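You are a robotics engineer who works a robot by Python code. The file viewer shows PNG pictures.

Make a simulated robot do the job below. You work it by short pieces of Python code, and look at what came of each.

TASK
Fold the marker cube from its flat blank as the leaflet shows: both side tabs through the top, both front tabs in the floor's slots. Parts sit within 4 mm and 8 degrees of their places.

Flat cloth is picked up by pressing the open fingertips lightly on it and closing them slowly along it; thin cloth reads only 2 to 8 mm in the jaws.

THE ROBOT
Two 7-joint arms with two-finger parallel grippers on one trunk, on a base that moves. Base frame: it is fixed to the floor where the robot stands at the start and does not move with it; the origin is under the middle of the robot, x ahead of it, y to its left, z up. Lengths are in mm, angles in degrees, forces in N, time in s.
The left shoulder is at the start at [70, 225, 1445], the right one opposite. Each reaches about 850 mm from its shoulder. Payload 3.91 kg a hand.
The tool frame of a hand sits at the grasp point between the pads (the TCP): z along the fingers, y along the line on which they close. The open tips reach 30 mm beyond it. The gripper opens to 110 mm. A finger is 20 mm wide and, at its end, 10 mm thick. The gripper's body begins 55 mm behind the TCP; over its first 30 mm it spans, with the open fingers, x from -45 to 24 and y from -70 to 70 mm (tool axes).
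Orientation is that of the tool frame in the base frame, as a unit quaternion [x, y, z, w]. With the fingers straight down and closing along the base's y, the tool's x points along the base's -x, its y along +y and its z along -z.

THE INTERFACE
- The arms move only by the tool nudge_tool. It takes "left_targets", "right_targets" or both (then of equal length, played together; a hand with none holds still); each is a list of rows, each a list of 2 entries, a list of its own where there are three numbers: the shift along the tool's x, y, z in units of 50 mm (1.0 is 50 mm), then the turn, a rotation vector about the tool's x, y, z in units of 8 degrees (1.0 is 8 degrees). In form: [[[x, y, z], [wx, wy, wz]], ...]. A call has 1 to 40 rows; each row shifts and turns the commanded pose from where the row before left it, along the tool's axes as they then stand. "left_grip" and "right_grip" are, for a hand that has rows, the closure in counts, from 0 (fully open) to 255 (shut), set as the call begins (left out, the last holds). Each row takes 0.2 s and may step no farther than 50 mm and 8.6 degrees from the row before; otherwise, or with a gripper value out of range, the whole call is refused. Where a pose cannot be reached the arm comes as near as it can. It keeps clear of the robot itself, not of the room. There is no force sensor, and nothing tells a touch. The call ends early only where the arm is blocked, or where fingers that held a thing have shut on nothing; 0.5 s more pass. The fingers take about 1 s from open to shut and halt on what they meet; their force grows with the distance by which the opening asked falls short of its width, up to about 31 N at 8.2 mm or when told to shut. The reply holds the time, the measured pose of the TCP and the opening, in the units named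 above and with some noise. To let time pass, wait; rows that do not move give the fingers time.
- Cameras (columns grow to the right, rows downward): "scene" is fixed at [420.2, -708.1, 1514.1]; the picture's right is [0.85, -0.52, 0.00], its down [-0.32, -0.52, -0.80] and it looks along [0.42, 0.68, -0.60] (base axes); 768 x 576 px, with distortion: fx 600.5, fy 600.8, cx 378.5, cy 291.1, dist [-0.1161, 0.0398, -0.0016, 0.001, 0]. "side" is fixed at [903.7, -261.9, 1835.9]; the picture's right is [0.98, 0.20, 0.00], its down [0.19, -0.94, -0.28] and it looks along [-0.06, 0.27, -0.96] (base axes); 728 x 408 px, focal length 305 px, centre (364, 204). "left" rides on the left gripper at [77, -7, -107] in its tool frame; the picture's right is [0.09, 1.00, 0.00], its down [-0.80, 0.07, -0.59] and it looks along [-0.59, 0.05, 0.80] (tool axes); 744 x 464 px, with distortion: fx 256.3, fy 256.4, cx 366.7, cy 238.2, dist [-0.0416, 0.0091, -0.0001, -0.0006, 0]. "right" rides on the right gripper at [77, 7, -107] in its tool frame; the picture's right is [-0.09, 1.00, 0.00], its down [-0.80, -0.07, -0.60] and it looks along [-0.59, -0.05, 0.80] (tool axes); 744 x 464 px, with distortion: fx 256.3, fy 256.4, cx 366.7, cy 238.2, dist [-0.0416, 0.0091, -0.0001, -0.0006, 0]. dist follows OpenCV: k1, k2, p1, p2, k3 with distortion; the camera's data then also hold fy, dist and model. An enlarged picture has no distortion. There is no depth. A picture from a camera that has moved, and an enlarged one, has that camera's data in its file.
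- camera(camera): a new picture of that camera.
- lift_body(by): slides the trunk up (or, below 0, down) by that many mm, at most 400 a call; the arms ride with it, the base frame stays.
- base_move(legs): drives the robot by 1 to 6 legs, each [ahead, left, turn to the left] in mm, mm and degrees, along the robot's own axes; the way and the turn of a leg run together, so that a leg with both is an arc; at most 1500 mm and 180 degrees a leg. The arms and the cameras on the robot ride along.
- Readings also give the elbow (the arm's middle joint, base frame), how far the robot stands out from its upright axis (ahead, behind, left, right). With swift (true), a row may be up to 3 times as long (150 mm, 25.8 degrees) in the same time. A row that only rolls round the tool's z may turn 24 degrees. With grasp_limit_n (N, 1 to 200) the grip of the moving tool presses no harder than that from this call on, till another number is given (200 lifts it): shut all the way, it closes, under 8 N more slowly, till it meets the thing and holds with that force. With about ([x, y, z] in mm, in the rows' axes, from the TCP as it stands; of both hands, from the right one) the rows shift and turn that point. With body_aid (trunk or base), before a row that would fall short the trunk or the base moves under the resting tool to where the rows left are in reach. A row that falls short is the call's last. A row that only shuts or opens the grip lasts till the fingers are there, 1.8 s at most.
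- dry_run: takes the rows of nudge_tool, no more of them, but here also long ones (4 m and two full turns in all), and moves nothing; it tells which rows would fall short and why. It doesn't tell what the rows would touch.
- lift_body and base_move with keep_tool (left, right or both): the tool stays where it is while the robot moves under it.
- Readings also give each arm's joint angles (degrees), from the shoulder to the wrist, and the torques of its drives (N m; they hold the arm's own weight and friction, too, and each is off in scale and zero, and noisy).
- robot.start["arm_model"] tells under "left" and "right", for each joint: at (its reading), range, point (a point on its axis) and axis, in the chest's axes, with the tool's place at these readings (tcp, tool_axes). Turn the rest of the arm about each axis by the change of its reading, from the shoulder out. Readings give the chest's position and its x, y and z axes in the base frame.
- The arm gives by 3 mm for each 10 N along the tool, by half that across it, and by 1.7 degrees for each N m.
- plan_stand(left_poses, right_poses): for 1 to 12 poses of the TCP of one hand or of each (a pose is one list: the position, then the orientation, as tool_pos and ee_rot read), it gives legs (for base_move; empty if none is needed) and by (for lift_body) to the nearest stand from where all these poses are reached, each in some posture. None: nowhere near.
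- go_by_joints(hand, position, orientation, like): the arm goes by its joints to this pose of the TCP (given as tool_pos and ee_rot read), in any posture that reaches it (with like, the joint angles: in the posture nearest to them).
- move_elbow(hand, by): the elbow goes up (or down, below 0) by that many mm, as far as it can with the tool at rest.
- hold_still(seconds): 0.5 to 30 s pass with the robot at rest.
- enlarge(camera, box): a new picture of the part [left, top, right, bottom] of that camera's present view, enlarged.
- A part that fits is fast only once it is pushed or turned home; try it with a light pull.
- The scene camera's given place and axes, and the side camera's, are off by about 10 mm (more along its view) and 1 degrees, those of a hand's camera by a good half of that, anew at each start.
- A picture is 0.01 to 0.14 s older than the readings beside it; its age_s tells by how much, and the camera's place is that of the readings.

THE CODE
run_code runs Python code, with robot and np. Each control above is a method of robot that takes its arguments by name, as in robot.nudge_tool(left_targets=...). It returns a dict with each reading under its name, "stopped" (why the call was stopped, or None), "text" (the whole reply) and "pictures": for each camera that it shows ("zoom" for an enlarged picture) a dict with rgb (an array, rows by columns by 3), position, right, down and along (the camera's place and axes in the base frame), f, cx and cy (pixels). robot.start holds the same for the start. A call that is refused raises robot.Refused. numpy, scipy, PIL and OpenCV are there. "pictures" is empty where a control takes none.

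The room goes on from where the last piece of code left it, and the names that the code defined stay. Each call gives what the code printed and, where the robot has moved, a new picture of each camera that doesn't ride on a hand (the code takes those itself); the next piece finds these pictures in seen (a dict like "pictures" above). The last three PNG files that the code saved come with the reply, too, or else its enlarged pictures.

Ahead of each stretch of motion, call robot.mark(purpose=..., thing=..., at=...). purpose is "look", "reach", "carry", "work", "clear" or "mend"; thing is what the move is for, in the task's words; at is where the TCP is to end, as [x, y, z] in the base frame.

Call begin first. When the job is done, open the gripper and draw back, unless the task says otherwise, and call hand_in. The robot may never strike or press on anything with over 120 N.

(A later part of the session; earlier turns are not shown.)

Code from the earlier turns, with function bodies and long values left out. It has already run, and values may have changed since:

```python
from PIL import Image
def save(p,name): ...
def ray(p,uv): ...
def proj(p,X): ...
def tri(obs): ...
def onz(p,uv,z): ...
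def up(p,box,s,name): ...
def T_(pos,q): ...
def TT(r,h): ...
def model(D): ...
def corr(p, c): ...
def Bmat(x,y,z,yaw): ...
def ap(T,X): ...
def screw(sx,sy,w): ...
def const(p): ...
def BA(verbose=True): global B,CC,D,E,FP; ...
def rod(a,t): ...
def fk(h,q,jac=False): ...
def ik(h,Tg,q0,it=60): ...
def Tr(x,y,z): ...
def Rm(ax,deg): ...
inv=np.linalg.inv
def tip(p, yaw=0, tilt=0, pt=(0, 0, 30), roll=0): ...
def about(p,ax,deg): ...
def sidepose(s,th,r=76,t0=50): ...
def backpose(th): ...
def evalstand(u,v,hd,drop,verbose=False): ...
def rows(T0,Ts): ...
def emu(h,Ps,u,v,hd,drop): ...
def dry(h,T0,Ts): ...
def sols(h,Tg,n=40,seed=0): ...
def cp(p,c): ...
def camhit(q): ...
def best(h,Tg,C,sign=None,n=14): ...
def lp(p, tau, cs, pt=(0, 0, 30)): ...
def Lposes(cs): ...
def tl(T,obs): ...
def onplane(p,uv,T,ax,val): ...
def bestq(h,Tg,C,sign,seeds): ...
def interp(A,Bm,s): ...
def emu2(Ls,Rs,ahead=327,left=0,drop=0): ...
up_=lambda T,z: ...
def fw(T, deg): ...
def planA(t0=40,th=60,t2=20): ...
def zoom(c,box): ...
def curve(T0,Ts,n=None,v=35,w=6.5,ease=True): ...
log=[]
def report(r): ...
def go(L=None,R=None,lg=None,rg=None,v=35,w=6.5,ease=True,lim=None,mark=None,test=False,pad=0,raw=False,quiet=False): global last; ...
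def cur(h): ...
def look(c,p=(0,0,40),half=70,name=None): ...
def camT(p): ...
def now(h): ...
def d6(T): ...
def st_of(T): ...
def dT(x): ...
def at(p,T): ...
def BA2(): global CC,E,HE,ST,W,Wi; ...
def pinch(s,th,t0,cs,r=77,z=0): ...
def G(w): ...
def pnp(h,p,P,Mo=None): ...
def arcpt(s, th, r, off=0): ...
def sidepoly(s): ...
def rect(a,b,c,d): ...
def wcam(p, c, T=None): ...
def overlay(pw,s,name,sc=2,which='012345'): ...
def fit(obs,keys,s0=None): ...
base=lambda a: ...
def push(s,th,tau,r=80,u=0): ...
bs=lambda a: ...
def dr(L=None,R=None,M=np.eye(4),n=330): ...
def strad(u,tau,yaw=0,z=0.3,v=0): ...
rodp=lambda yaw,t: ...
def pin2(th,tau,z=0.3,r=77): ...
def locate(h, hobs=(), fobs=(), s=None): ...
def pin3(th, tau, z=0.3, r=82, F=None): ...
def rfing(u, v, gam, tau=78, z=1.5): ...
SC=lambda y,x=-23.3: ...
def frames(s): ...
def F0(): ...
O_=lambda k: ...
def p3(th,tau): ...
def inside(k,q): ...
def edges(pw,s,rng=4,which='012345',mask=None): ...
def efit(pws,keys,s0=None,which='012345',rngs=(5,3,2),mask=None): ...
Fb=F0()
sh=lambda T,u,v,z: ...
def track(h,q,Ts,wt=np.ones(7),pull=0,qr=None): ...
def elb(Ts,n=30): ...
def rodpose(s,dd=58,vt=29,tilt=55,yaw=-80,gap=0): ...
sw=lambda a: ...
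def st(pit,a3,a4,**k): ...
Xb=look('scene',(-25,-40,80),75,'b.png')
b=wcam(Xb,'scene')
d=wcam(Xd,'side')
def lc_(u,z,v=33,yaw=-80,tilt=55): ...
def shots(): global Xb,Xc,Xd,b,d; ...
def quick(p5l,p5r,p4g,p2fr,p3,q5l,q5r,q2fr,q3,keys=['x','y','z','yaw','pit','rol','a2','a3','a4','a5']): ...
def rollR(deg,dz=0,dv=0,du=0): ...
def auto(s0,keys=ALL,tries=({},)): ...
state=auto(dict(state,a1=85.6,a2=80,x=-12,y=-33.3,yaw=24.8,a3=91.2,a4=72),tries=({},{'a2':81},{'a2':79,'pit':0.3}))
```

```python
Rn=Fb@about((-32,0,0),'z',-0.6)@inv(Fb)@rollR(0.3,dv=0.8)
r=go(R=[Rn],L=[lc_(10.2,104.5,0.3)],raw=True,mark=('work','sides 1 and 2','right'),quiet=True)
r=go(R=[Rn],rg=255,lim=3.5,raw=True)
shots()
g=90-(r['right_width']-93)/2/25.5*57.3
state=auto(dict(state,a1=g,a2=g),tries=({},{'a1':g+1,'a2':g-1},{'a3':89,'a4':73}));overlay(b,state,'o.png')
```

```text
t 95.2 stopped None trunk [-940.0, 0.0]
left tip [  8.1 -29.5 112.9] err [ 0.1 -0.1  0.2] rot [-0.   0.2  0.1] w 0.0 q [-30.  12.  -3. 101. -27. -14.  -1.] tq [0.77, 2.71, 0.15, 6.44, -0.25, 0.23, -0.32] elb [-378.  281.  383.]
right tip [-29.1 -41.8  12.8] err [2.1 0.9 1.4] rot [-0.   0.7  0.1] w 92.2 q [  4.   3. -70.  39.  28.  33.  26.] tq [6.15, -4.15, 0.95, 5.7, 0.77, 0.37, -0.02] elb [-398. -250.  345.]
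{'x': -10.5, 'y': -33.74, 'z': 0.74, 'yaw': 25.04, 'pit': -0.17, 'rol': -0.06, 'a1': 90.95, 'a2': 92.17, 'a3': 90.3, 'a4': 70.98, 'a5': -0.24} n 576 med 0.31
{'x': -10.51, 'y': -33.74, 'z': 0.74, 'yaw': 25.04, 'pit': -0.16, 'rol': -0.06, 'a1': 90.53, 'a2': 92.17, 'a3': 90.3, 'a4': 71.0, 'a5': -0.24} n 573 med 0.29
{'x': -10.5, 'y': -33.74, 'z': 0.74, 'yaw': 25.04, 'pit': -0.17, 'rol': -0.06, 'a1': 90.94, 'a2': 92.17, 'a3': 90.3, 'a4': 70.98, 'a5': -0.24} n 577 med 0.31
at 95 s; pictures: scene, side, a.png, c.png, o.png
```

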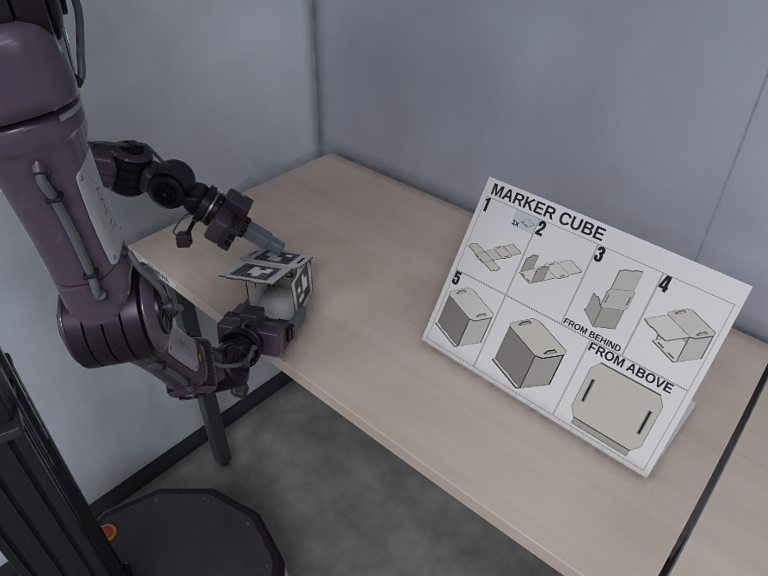

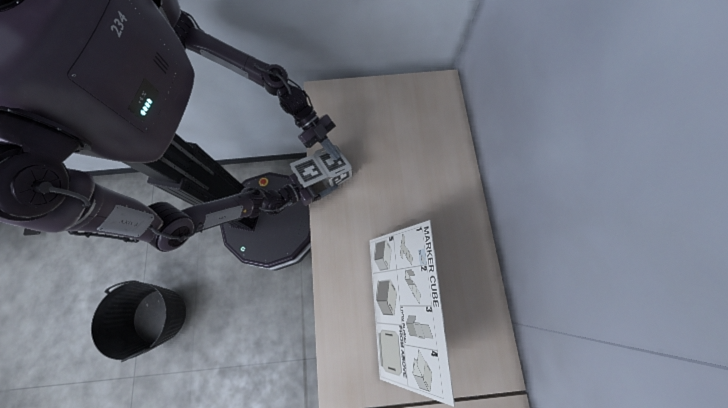

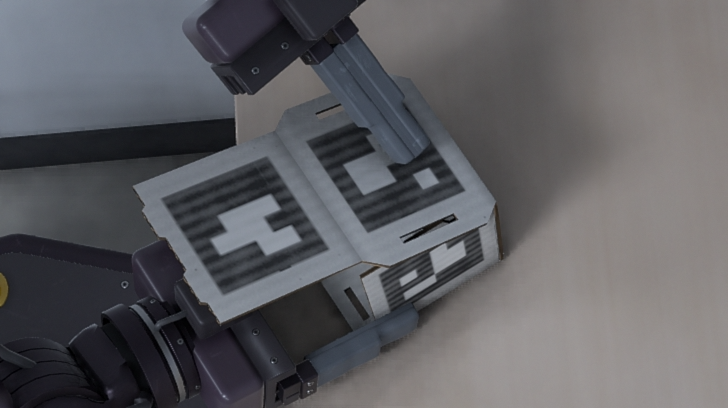

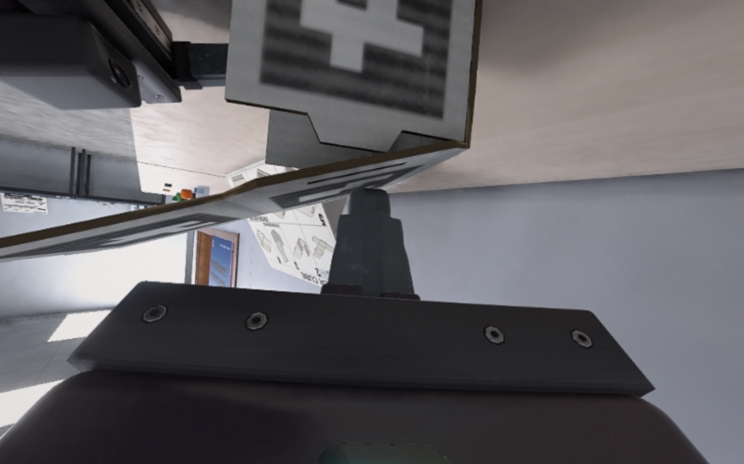

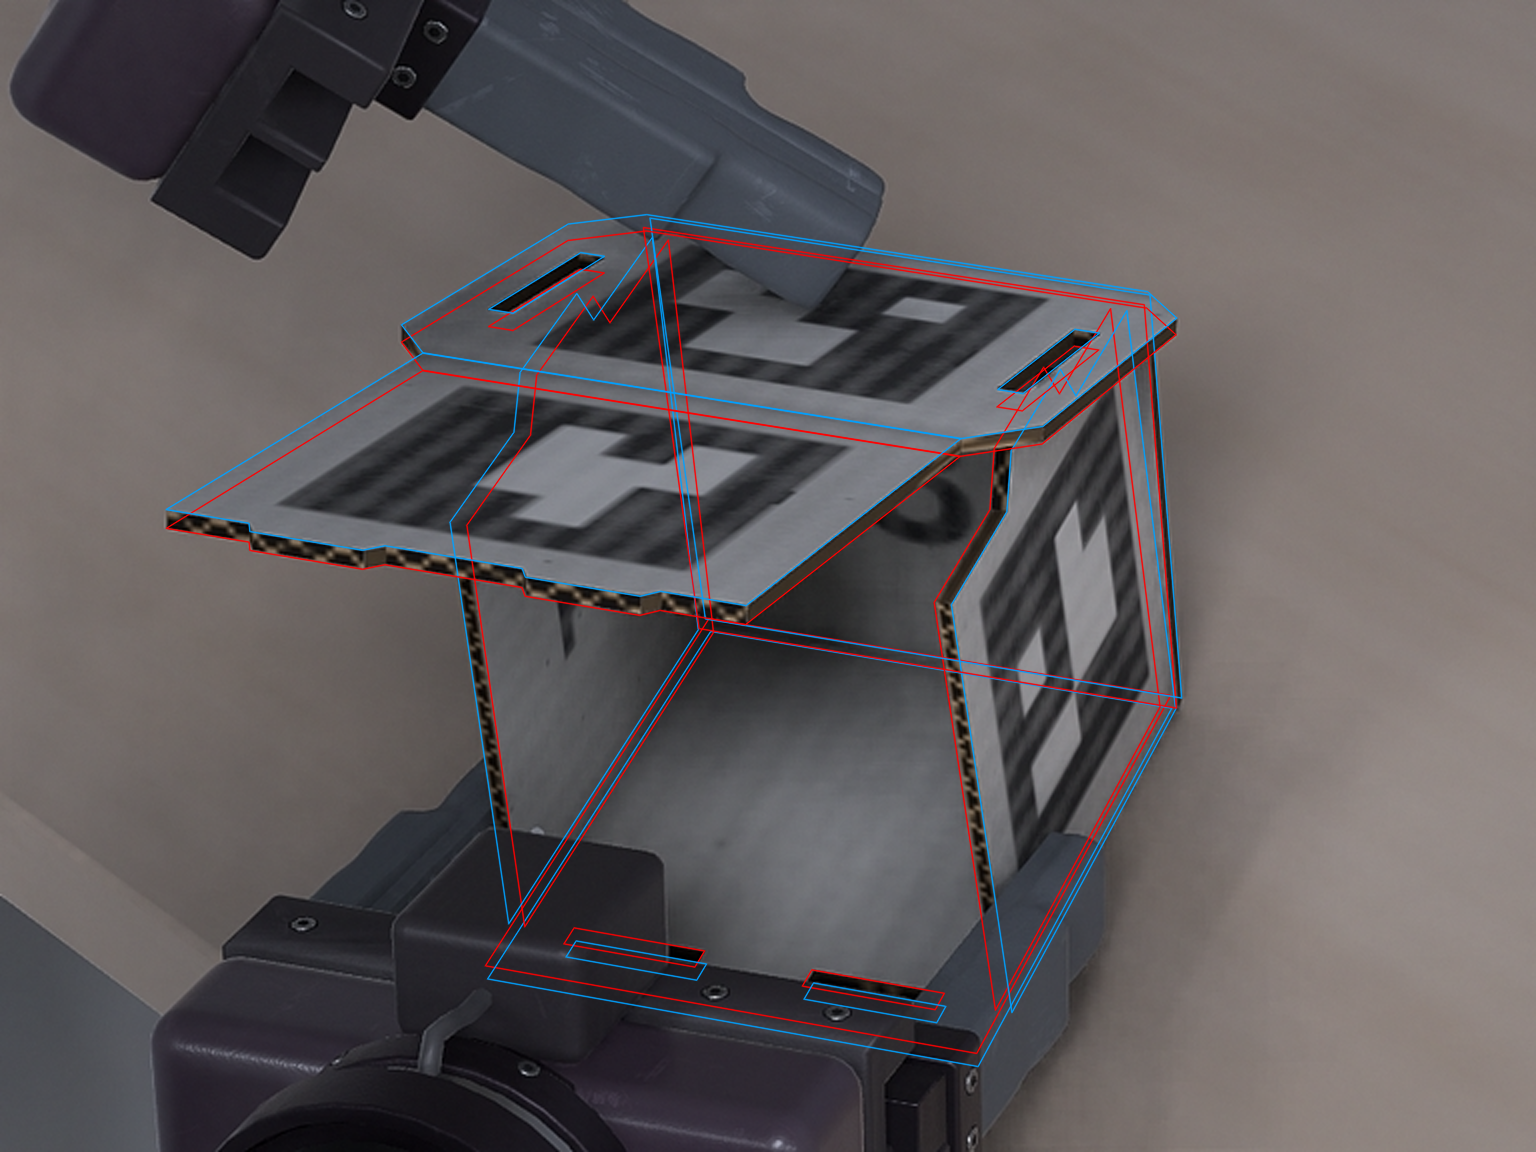

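```python
print([(l[0]['clock'],l[0]['left_width']) for l in log if 40<l[0]['clock']<49])
r=go(R=[rollR(0.4,dz=-1.0)],L=[lc_(12.2,103.8,0)],rg=G(97),lim=200,raw=True,pad=2,mark=('mend','sides 1 and 2','right'))
r=go(R=[cur('right')],rg=40,raw=True)
shots()
g=90-(r['right_width']-93)/2/25.5*57.3
state=auto(dict(state,a1=g,a2=g,a3=89.3,a4=73),tries=({},{'a1':g+1,'a2':g-1},{'a3':90,'a4':72}));overlay(b,state,'o.png')
```

```text
[(40.7, 84.7), (42.3, 92.5), (48.2, 103.5), (48.9, 103.5)]
t 96.4 stopped None trunk [-940.0, 0.0]
left tip [  9.9 -29.  112. ] err [-0.  -0.2 -0. ] rot [0.1 0.2 0.1] w 0.0 q [-30.  12.  -3. 101. -27. -14.  -1.] tq [1.46, 2.7, 0.06, 6.41, -0.17, 0.37, -0.3] elb [-378.  283.  379.]
right tip [-30.  -43.3  11.8] err [ 1.1 -0.6  1.3] rot [-0.1  0.4 -0. ] w 94.8 q [  4.   2. -69.  38.  28.  34.  26.] tq [3.94, -4.06, 0.0, 5.62, 0.52, 0.66, -0.05] elb [-399. -245.  347.]
t 97.3 stopped None trunk [-940.0, 0.0]
left tip [ 10.  -29.1 111.8] err [ 0.1 -0.4 -0.2] rot [0.1 0.2 0.1] w 0.0 q [-30.  12.  -3. 101. -27. -14.  -1.] tq [1.16, 2.5, 0.02, 6.65, -0.2, 0.34, -0.24] elb [-378.  283.  379.]
right tip [-30.3 -42.7  12.1] err [ 0.8 -0.   1.6] rot [-0.1  0.5 -0. ] w 92.6 q [  4.   2. -69.  39.  28.  33.  26.] tq [4.95, -4.47, 0.12, 5.85, 0.76, 0.84, -0.04] elb [-398. -246.  345.]
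{'x': -10.1, 'y': -33.26, 'z': 0.71, 'yaw': 24.34, 'pit': -0.11, 'rol': 0.08, 'a1': 89.82, 'a2': 90.68, 'a3': 89.29, 'a4': 72.89, 'a5': -0.23} n 586 med 0.34
{'x': -10.1, 'y': -33.26, 'z': 0.71, 'yaw': 24.34, 'pit': -0.11, 'rol': 0.08, 'a1': 89.82, 'a2': 90.68, 'a3': 89.29, 'a4': 72.89, 'a5': -0.23} n 586 med 0.34
{'x': -10.11, 'y': -33.26, 'z': 0.7, 'yaw': 24.34, 'pit': -0.11, 'rol': 0.08, 'a1': 89.35, 'a2': 90.68, 'a3': 89.29, 'a4': 72.9, 'a5': -0.23} n 585 med 0.32
at 97 s; pictures: scene, side, a.png, c.png, o.png
```

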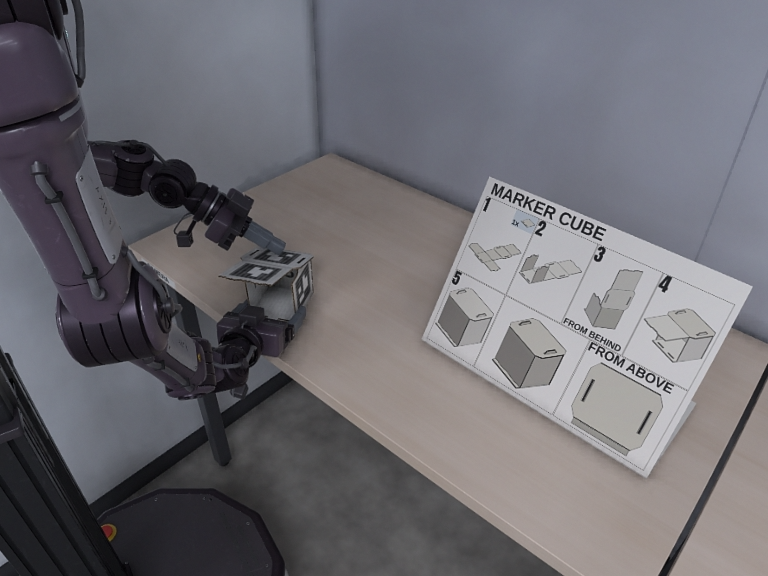

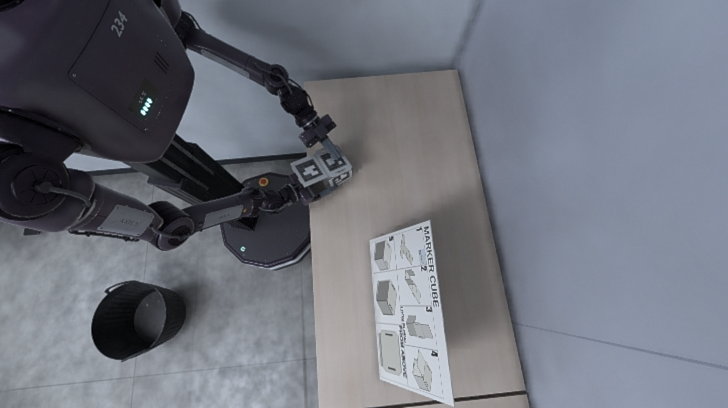

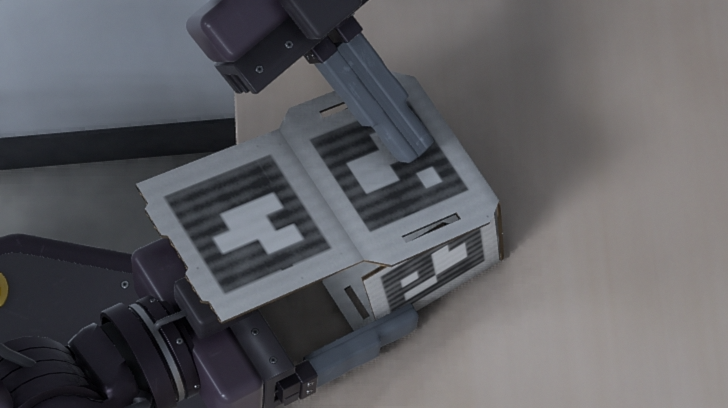

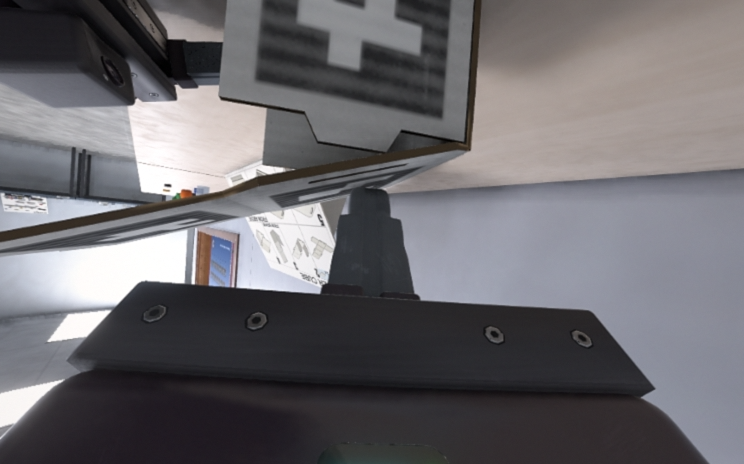

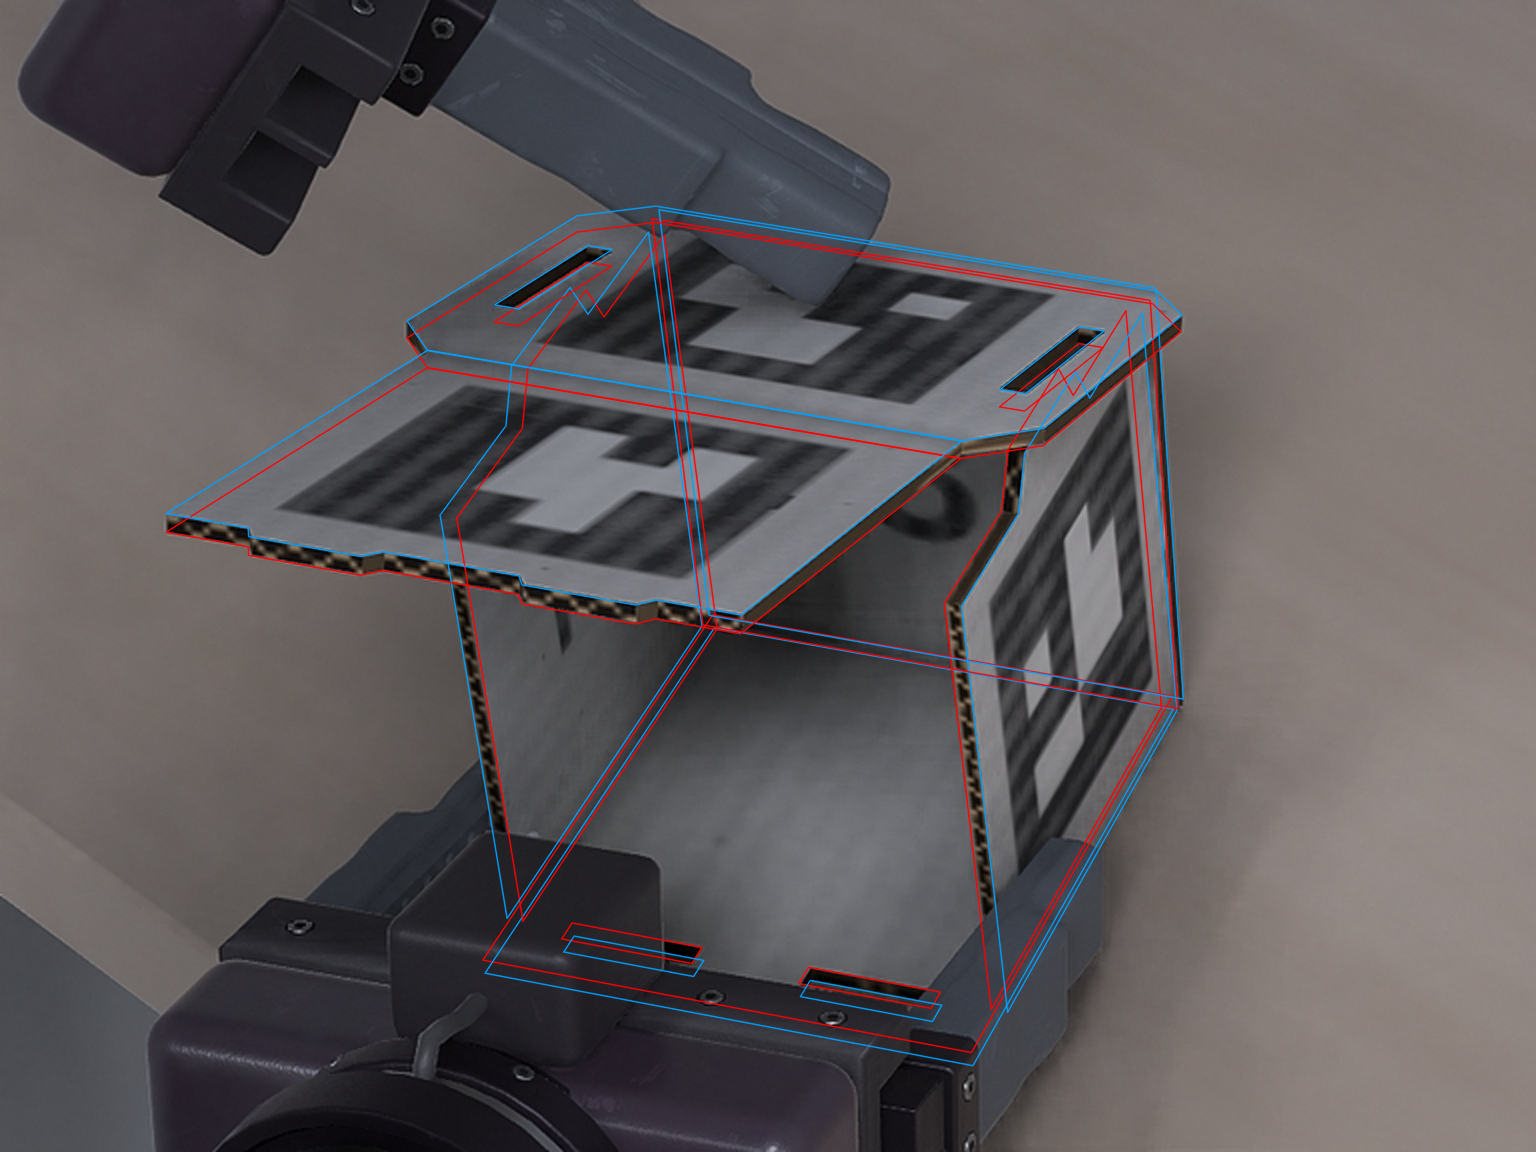

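```python
Rn=Fb@about((0,40,2),'x',0.65)@inv(Fb)@cur('right')
r=go(R=[Rn],raw=True,pad=1,mark=('work','sides 1 and 2'))
shots()
state=auto(dict(state,a1=90,a2=90.2),tries=({},{'a1':90.4},{'a1':89.6}))
def crop(pw,P,half,sc,s=None,which='012345'):
    uv=proj(pw,ap(frames(state)['0'],P))[0];x0,y0=int(uv[0]-half),int(uv[1]-half)
    q=dict(pw);q['rgb']=np.asarray(Image.fromarray(np.asarray(pw['rgb']).astype(np.uint8)).crop((x0,y0,x0+2*half,y0+2*half)));q['cx']=pw['cx']-x0;q['cy']=pw['cy']-y0
    q['rgb']=(255*(q['rgb']/255.)**0.6).astype(np.uint8)
    overlay(q,s or state,'/tmp/t.png',sc,which);return np.asarray(Image.open('/tmp/t.png'))
def slots(name='o.png'):
    t=[np.hstack([crop(b,(5,45,98),60,3,which=w),crop(b,(5,-45,98),60,3,which=w),crop(d,(5,45,98),36,5,which=w),crop(d,(5,-45,98),36,5,which=w)]) for w in('','124')]
    Image.fromarray(np.vstack(t)).save(name)
slots()
```

```text
t 97.9 stopped None trunk [-940.0, 0.0]
left tip [  9.9 -29.4 111.9] err [-0.  -0.6 -0.1] rot [-0.   0.2  0.1] w 0.0 q [-30.  12.  -3. 101. -27. -14.  -1.] tq [1.1, 2.84, 0.26, 6.64, -0.21, 0.22, -0.28] elb [-378.  283.  379.]
right tip [-30.3 -43.1  11.7] err [ 0.7 -0.3  1.7] rot [-0.   0.3 -0.2] w 92.9 q [  4.   2. -69.  38.  28.  34.  26.] tq [5.54, -3.83, 0.7, 5.0, 0.62, 0.46, 0.06] elb [-399. -247.  346.]
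{'x': -10.11, 'y': -33.28, 'z': 0.76, 'yaw': 24.37, 'pit': -0.11, 'rol': 0.18, 'a1': 89.84, 'a2': 90.16, 'a3': 89.46, 'a4': 72.71, 'a5': -0.17} n 591 med 0.33
{'x': -10.11, 'y': -33.28, 'z': 0.76, 'yaw': 24.37, 'pit': -0.11, 'rol': 0.18, 'a1': 89.84, 'a2': 90.16, 'a3': 89.46, 'a4': 72.71, 'a5': -0.17} n 591 med 0.33
{'x': -10.11, 'y': -33.28, 'z': 0.76, 'yaw': 24.37, 'pit': -0.11, 'rol': 0.18, 'a1': 89.84, 'a2': 90.16, 'a3': 89.46, 'a4': 72.71, 'a5': -0.17} n 591 med 0.33
at 98 s; pictures: scene, side, c.png, t.png, o.png
```

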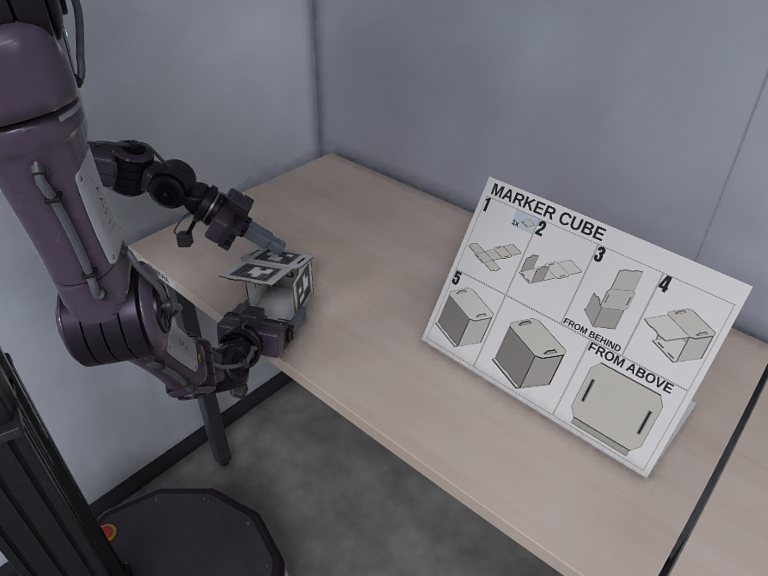

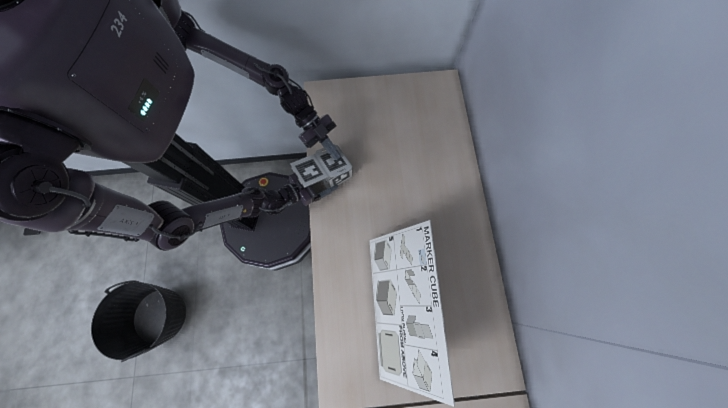

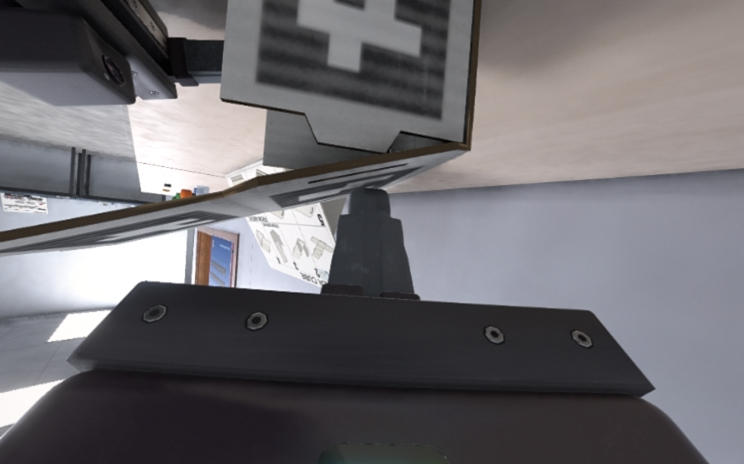

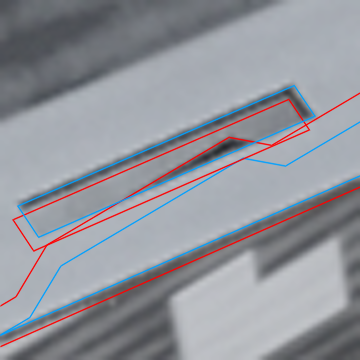

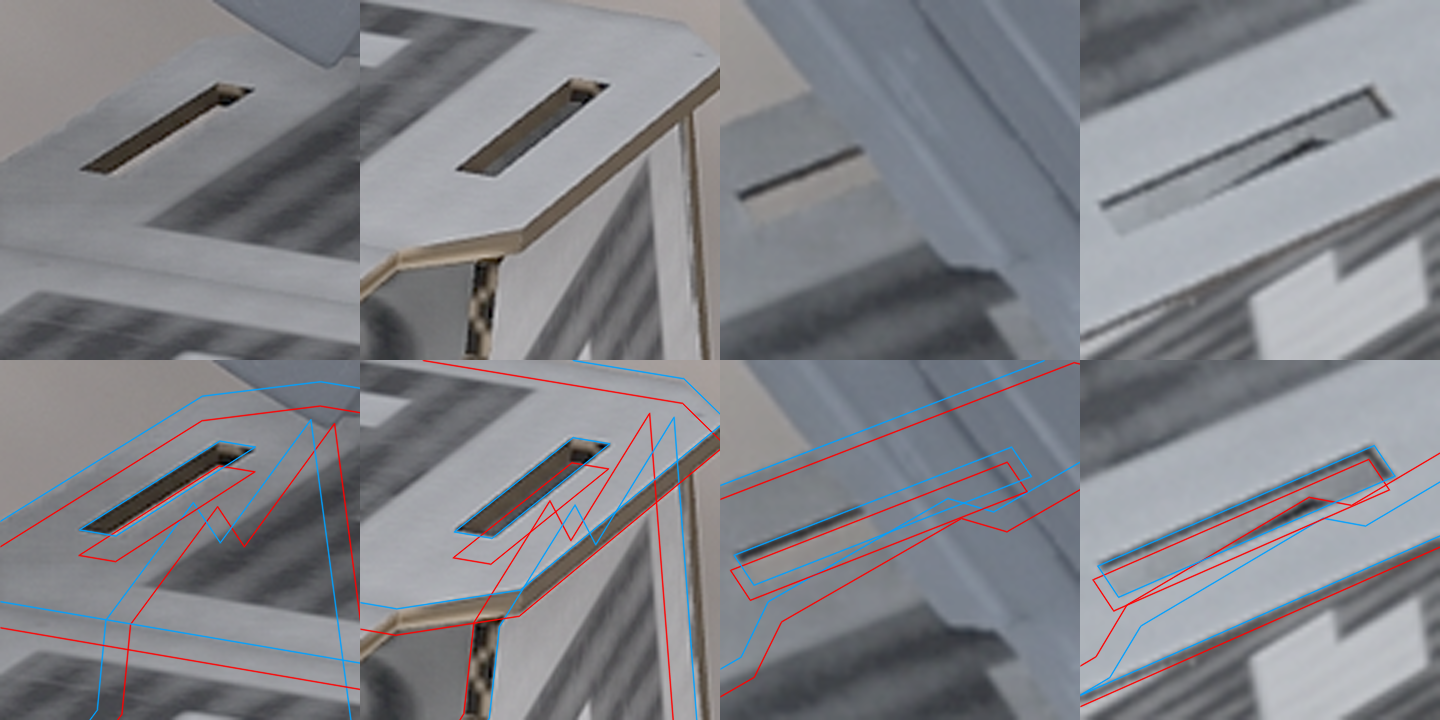

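```python
r=go(L=[lc_(11.2,101,0),lc_(10.4,97.5,0)],v=1.8,mark=('work','top panel 4 over the side tabs'))
shots()
state=auto(dict(state,a4=82,a3=89.8),tries=({},{'a4':80},{'a4':75},{'a4':84}));save(Xb,'b.png')
```

```text
t 99.1 stopped None trunk [-940.0, 0.0]
left tip [  7.2 -28.6 104.8] err [-1.1  1.  -0.9] rot [0.1 0.3 0.1] w 0.0 q [-30.  12.  -4. 100. -26. -13.  -2.] tq [1.12, 2.79, 0.13, 6.55, -0.07, 0.24, -0.32] elb [-375.  282.  377.]
right tip [-30.2 -43.2  11.7] err [ 0.9 -0.4  1.6] rot [ 0.2  0.2 -0.2] w 92.9 q [  4.   2. -69.  38.  28.  34.  26.] tq [5.3, -3.76, 0.82, 5.31, 0.74, 0.74, 0.04] elb [-399. -247.  346.]
{'x': -10.14, 'y': -33.51, 'z': 0.53, 'yaw': 24.51, 'pit': 0.06, 'rol': 0.08, 'a1': 90.44, 'a2': 89.73, 'a3': 90.2, 'a4': 83.0, 'a5': -0.22} n 496 med 0.3
{'x': -10.14, 'y': -33.51, 'z': 0.53, 'yaw': 24.51, 'pit': 0.07, 'rol': 0.08, 'a1': 90.44, 'a2': 89.74, 'a3': 90.2, 'a4': 83.0, 'a5': -0.22} n 495 med 0.3
{'x': -10.1, 'y': -33.41, 'z': 0.53, 'yaw': 24.37, 'pit': 0.05, 'rol': 0.1, 'a1': 90.38, 'a2': 89.7, 'a3': 90.28, 'a4': 82.85, 'a5': -17.04} n 366 med 0.25
{'x': -10.14, 'y': -33.51, 'z': 0.52, 'yaw': 24.51, 'pit': 0.07, 'rol': 0.07, 'a1': 90.44, 'a2': 89.74, 'a3': 90.2, 'a4': 83.0, 'a5': -0.21} n 494 med 0.3
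at 99 s; pictures: scene, side, a.png, c.png, b.png
```

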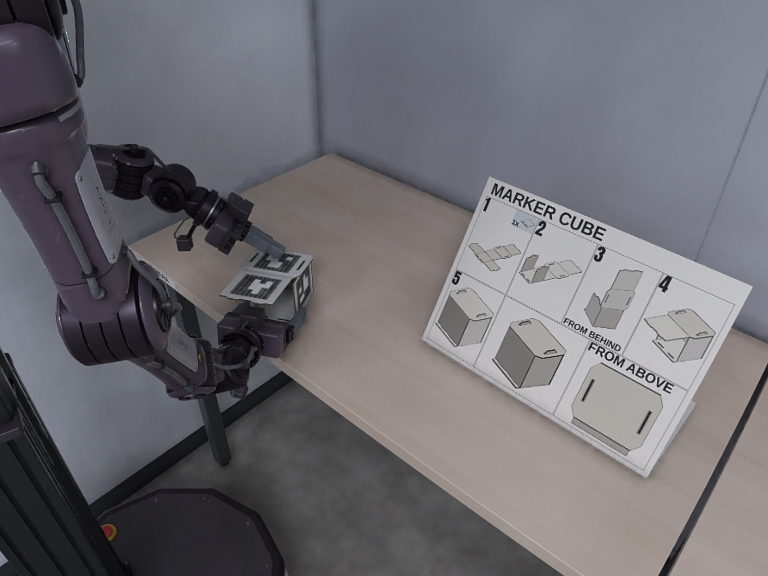

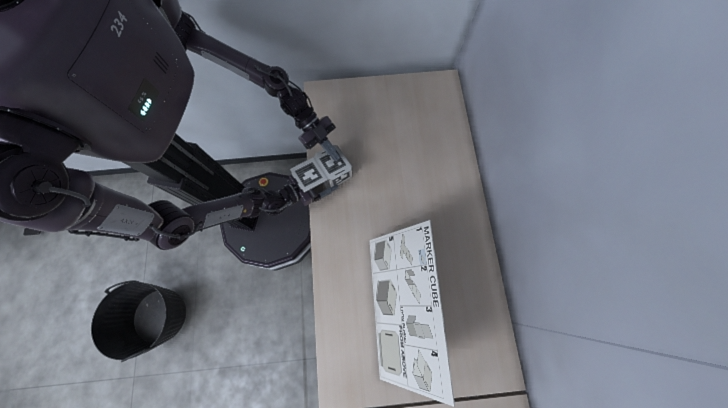

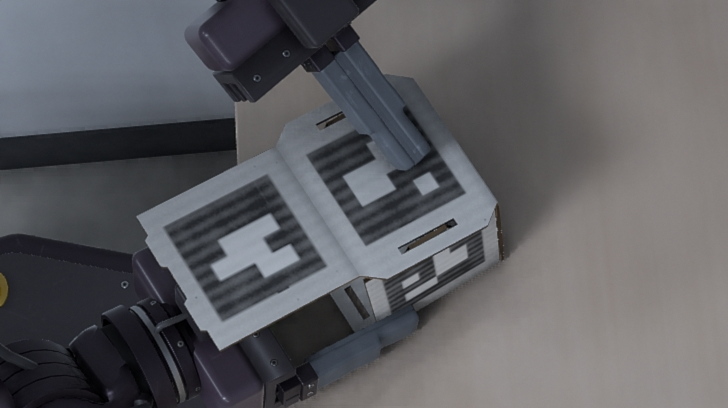

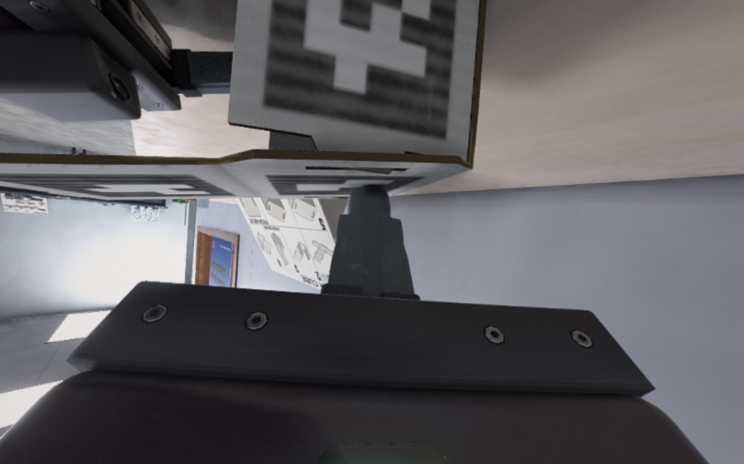

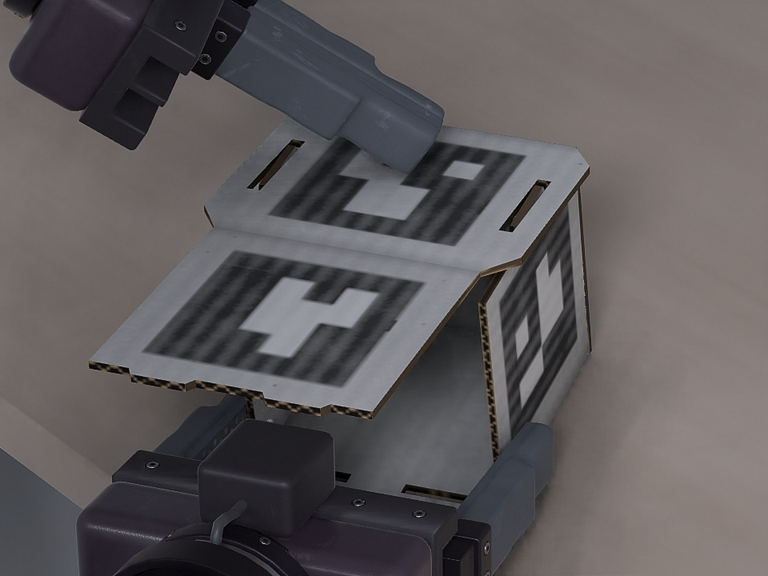

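```python
r=go(L=[lc_(10.2,93,0),lc_(10.2,90,0)],v=2.2,mark=('work','top panel 4 over the side tabs'))
shots()
state=auto(dict(state,a4=90,a3=90),tries=({},{'a4':88},{'a4':86}));save(Xb,'b.png')
```

```text
t 100.3 stopped None trunk [-940.0, 0.0]
left tip [  9.3 -30.1 101.6] err [ 1.2 -0.4  3.4] rot [-0.1 -0.1 -0. ] w 0.0 q [-29.  12.  -4.  99. -26. -12.  -2.] tq [-0.59, 3.57, -0.07, 3.8, -0.23, -0.61, -0.29] elb [-374.  278.  377.]
right tip [-30.2 -43.2  11.6] err [ 0.9 -0.4  1.6] rot [ 0.1  0.3 -0.3] w 92.9 q [  4.   2. -69.  38.  28.  34.  26.] tq [5.48, -4.47, 0.5, 5.11, 0.63, 0.66, 0.05] elb [-397. -245.  346.]
{'x': -10.11, 'y': -33.58, 'z': 0.36, 'yaw': 24.52, 'pit': 0.12, 'rol': 0.05, 'a1': 90.34, 'a2': 89.75, 'a3': 90.24, 'a4': 88.3, 'a5': -0.17} n 479 med 0.26
{'x': -10.11, 'y': -33.58, 'z': 0.37, 'yaw': 24.52, 'pit': 0.12, 'rol': 0.05, 'a1': 90.34, 'a2': 89.75, 'a3': 90.24, 'a4': 88.3, 'a5': -0.17} n 479 med 0.26
{'x': -10.11, 'y': -33.58, 'z': 0.36, 'yaw': 24.52, 'pit': 0.12, 'rol': 0.05, 'a1': 90.34, 'a2': 89.75, 'a3': 90.24, 'a4': 88.3, 'a5': -0.17} n 479 med 0.26
at 100 s; pictures: scene, side, a.png, c.png, b.png
```

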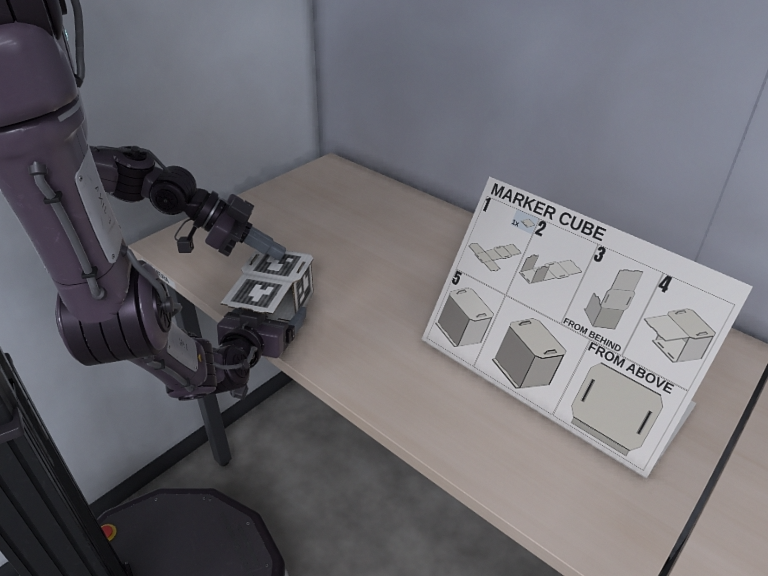

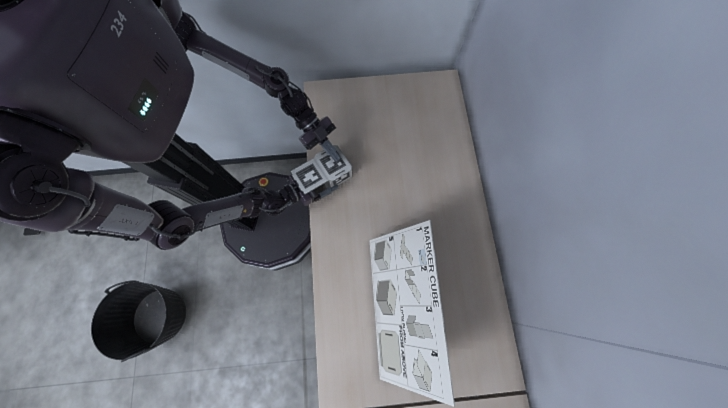

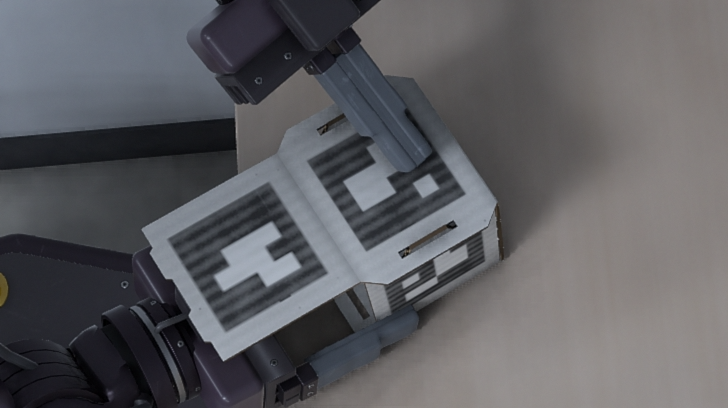

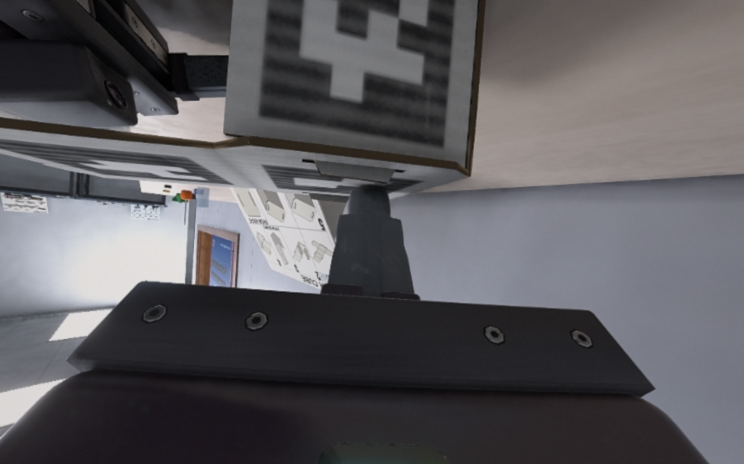

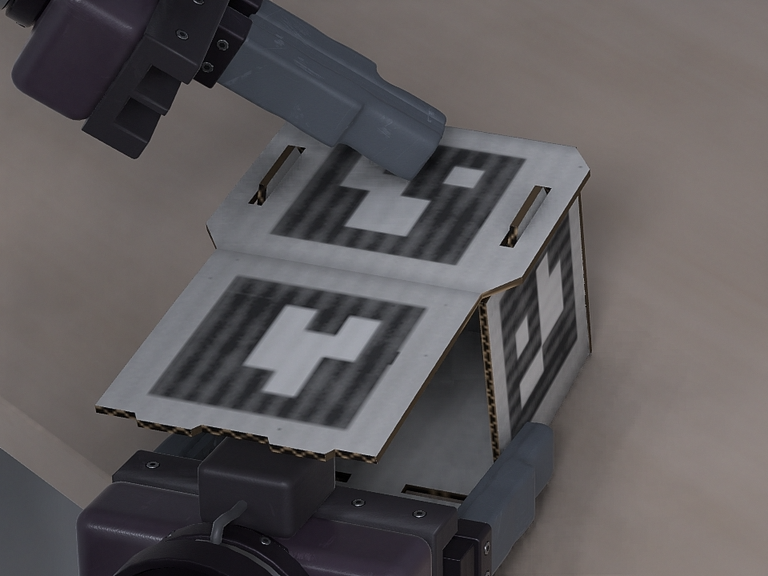

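```python
Xe=zoom('left',[200,70,500,257]);save(Xe,'a.png')
Xf=look('scene',ap(frames(state)['0'],(-20,-20,70)),64)
im=(255*(Xf['rgb']/255.)**0.7).astype(np.uint8);Image.fromarray(im[60:400,330:620]).resize((870,1020),Image.BICUBIC).save('b.png')
slots()
```

```text
at 100 s; pictures: b.png, t.png, o.png
```

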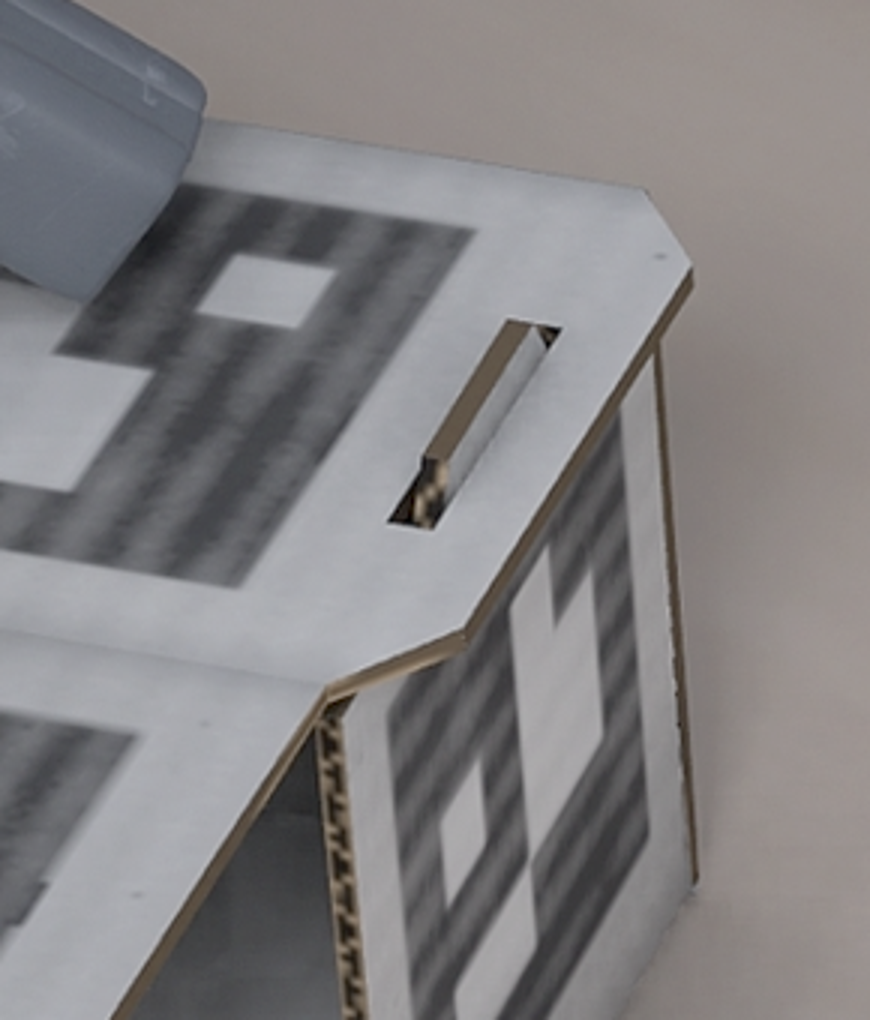

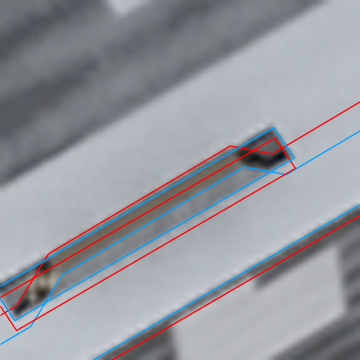

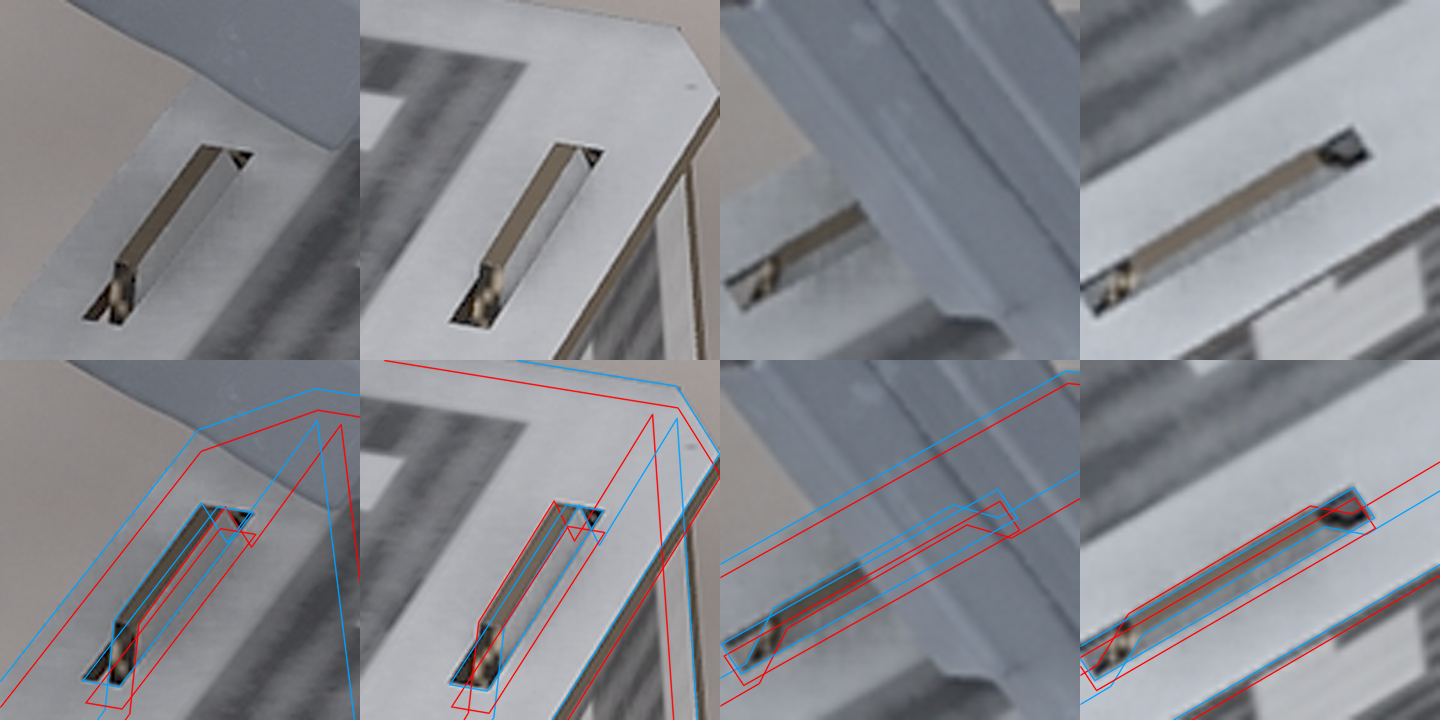

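View /workdir/runs/start0/a.png

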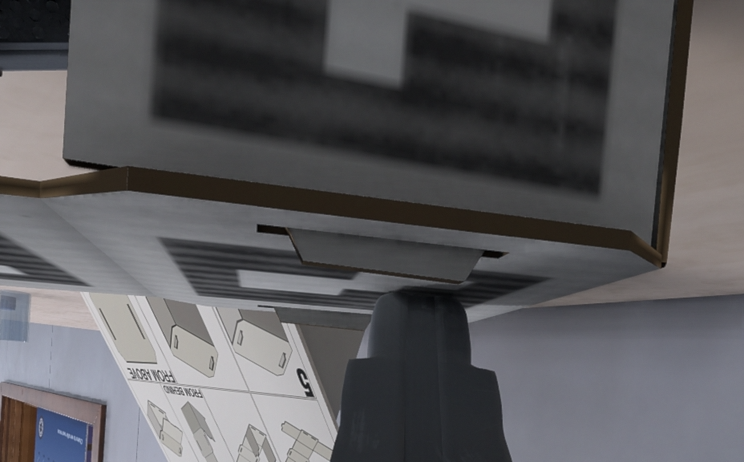

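```python
r=go(R=[cur('right')],rg=0,raw=True,mark=('clear','sides 1 and 2'),quiet=True)
r=go(L=[lc_(10.2,95.5,0)],v=3,mark=('work','top panel 4'))
shots()
state=auto(dict(state,a1=89.7,a2=89.7),tries=({},{'a4':86.5},{'a4':85}));save(Xb,'b.png')
```

```text
t 101.8 stopped None trunk [-940.0, 0.0]
left tip [  8.6 -29.3 101.2] err [ 0.5  0.4 -2.5] rot [0.2 0.3 0. ] w 0.0 q [-29.  12.  -4.  99. -26. -12.  -2.] tq [0.73, 3.26, 0.21, 7.46, -0.35, 0.38, -0.24] elb [-377.  282.  382.]
right tip [-29.1 -42.8  10.7] err [ 1.9 -0.   0.7] rot [ 0.1  0.3 -0.3] w 109.7 q [  4.   2. -69.  38.  28.  34.  26.] tq [4.75, -4.04, 0.37, 6.0, 0.89, 0.75, -0.04] elb [-397. -247.  346.]
{'x': -10.05, 'y': -33.56, 'z': 0.46, 'yaw': 24.53, 'pit': 0.02, 'rol': 0.04, 'a1': 90.31, 'a2': 89.76, 'a3': 90.27, 'a4': 88.25, 'a5': -0.15} n 490 med 0.26
{'x': -10.05, 'y': -33.56, 'z': 0.46, 'yaw': 24.53, 'pit': 0.02, 'rol': 0.04, 'a1': 90.31, 'a2': 89.76, 'a3': 90.27, 'a4': 88.25, 'a5': -0.15} n 489 med 0.26
{'x': -10.05, 'y': -33.56, 'z': 0.46, 'yaw': 24.53, 'pit': 0.02, 'rol': 0.04, 'a1': 90.31, 'a2': 89.76, 'a3': 90.27, 'a4': 88.25, 'a5': -0.15} n 489 med 0.26
at 102 s; pictures: scene, side, a.png, c.png, b.png
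```

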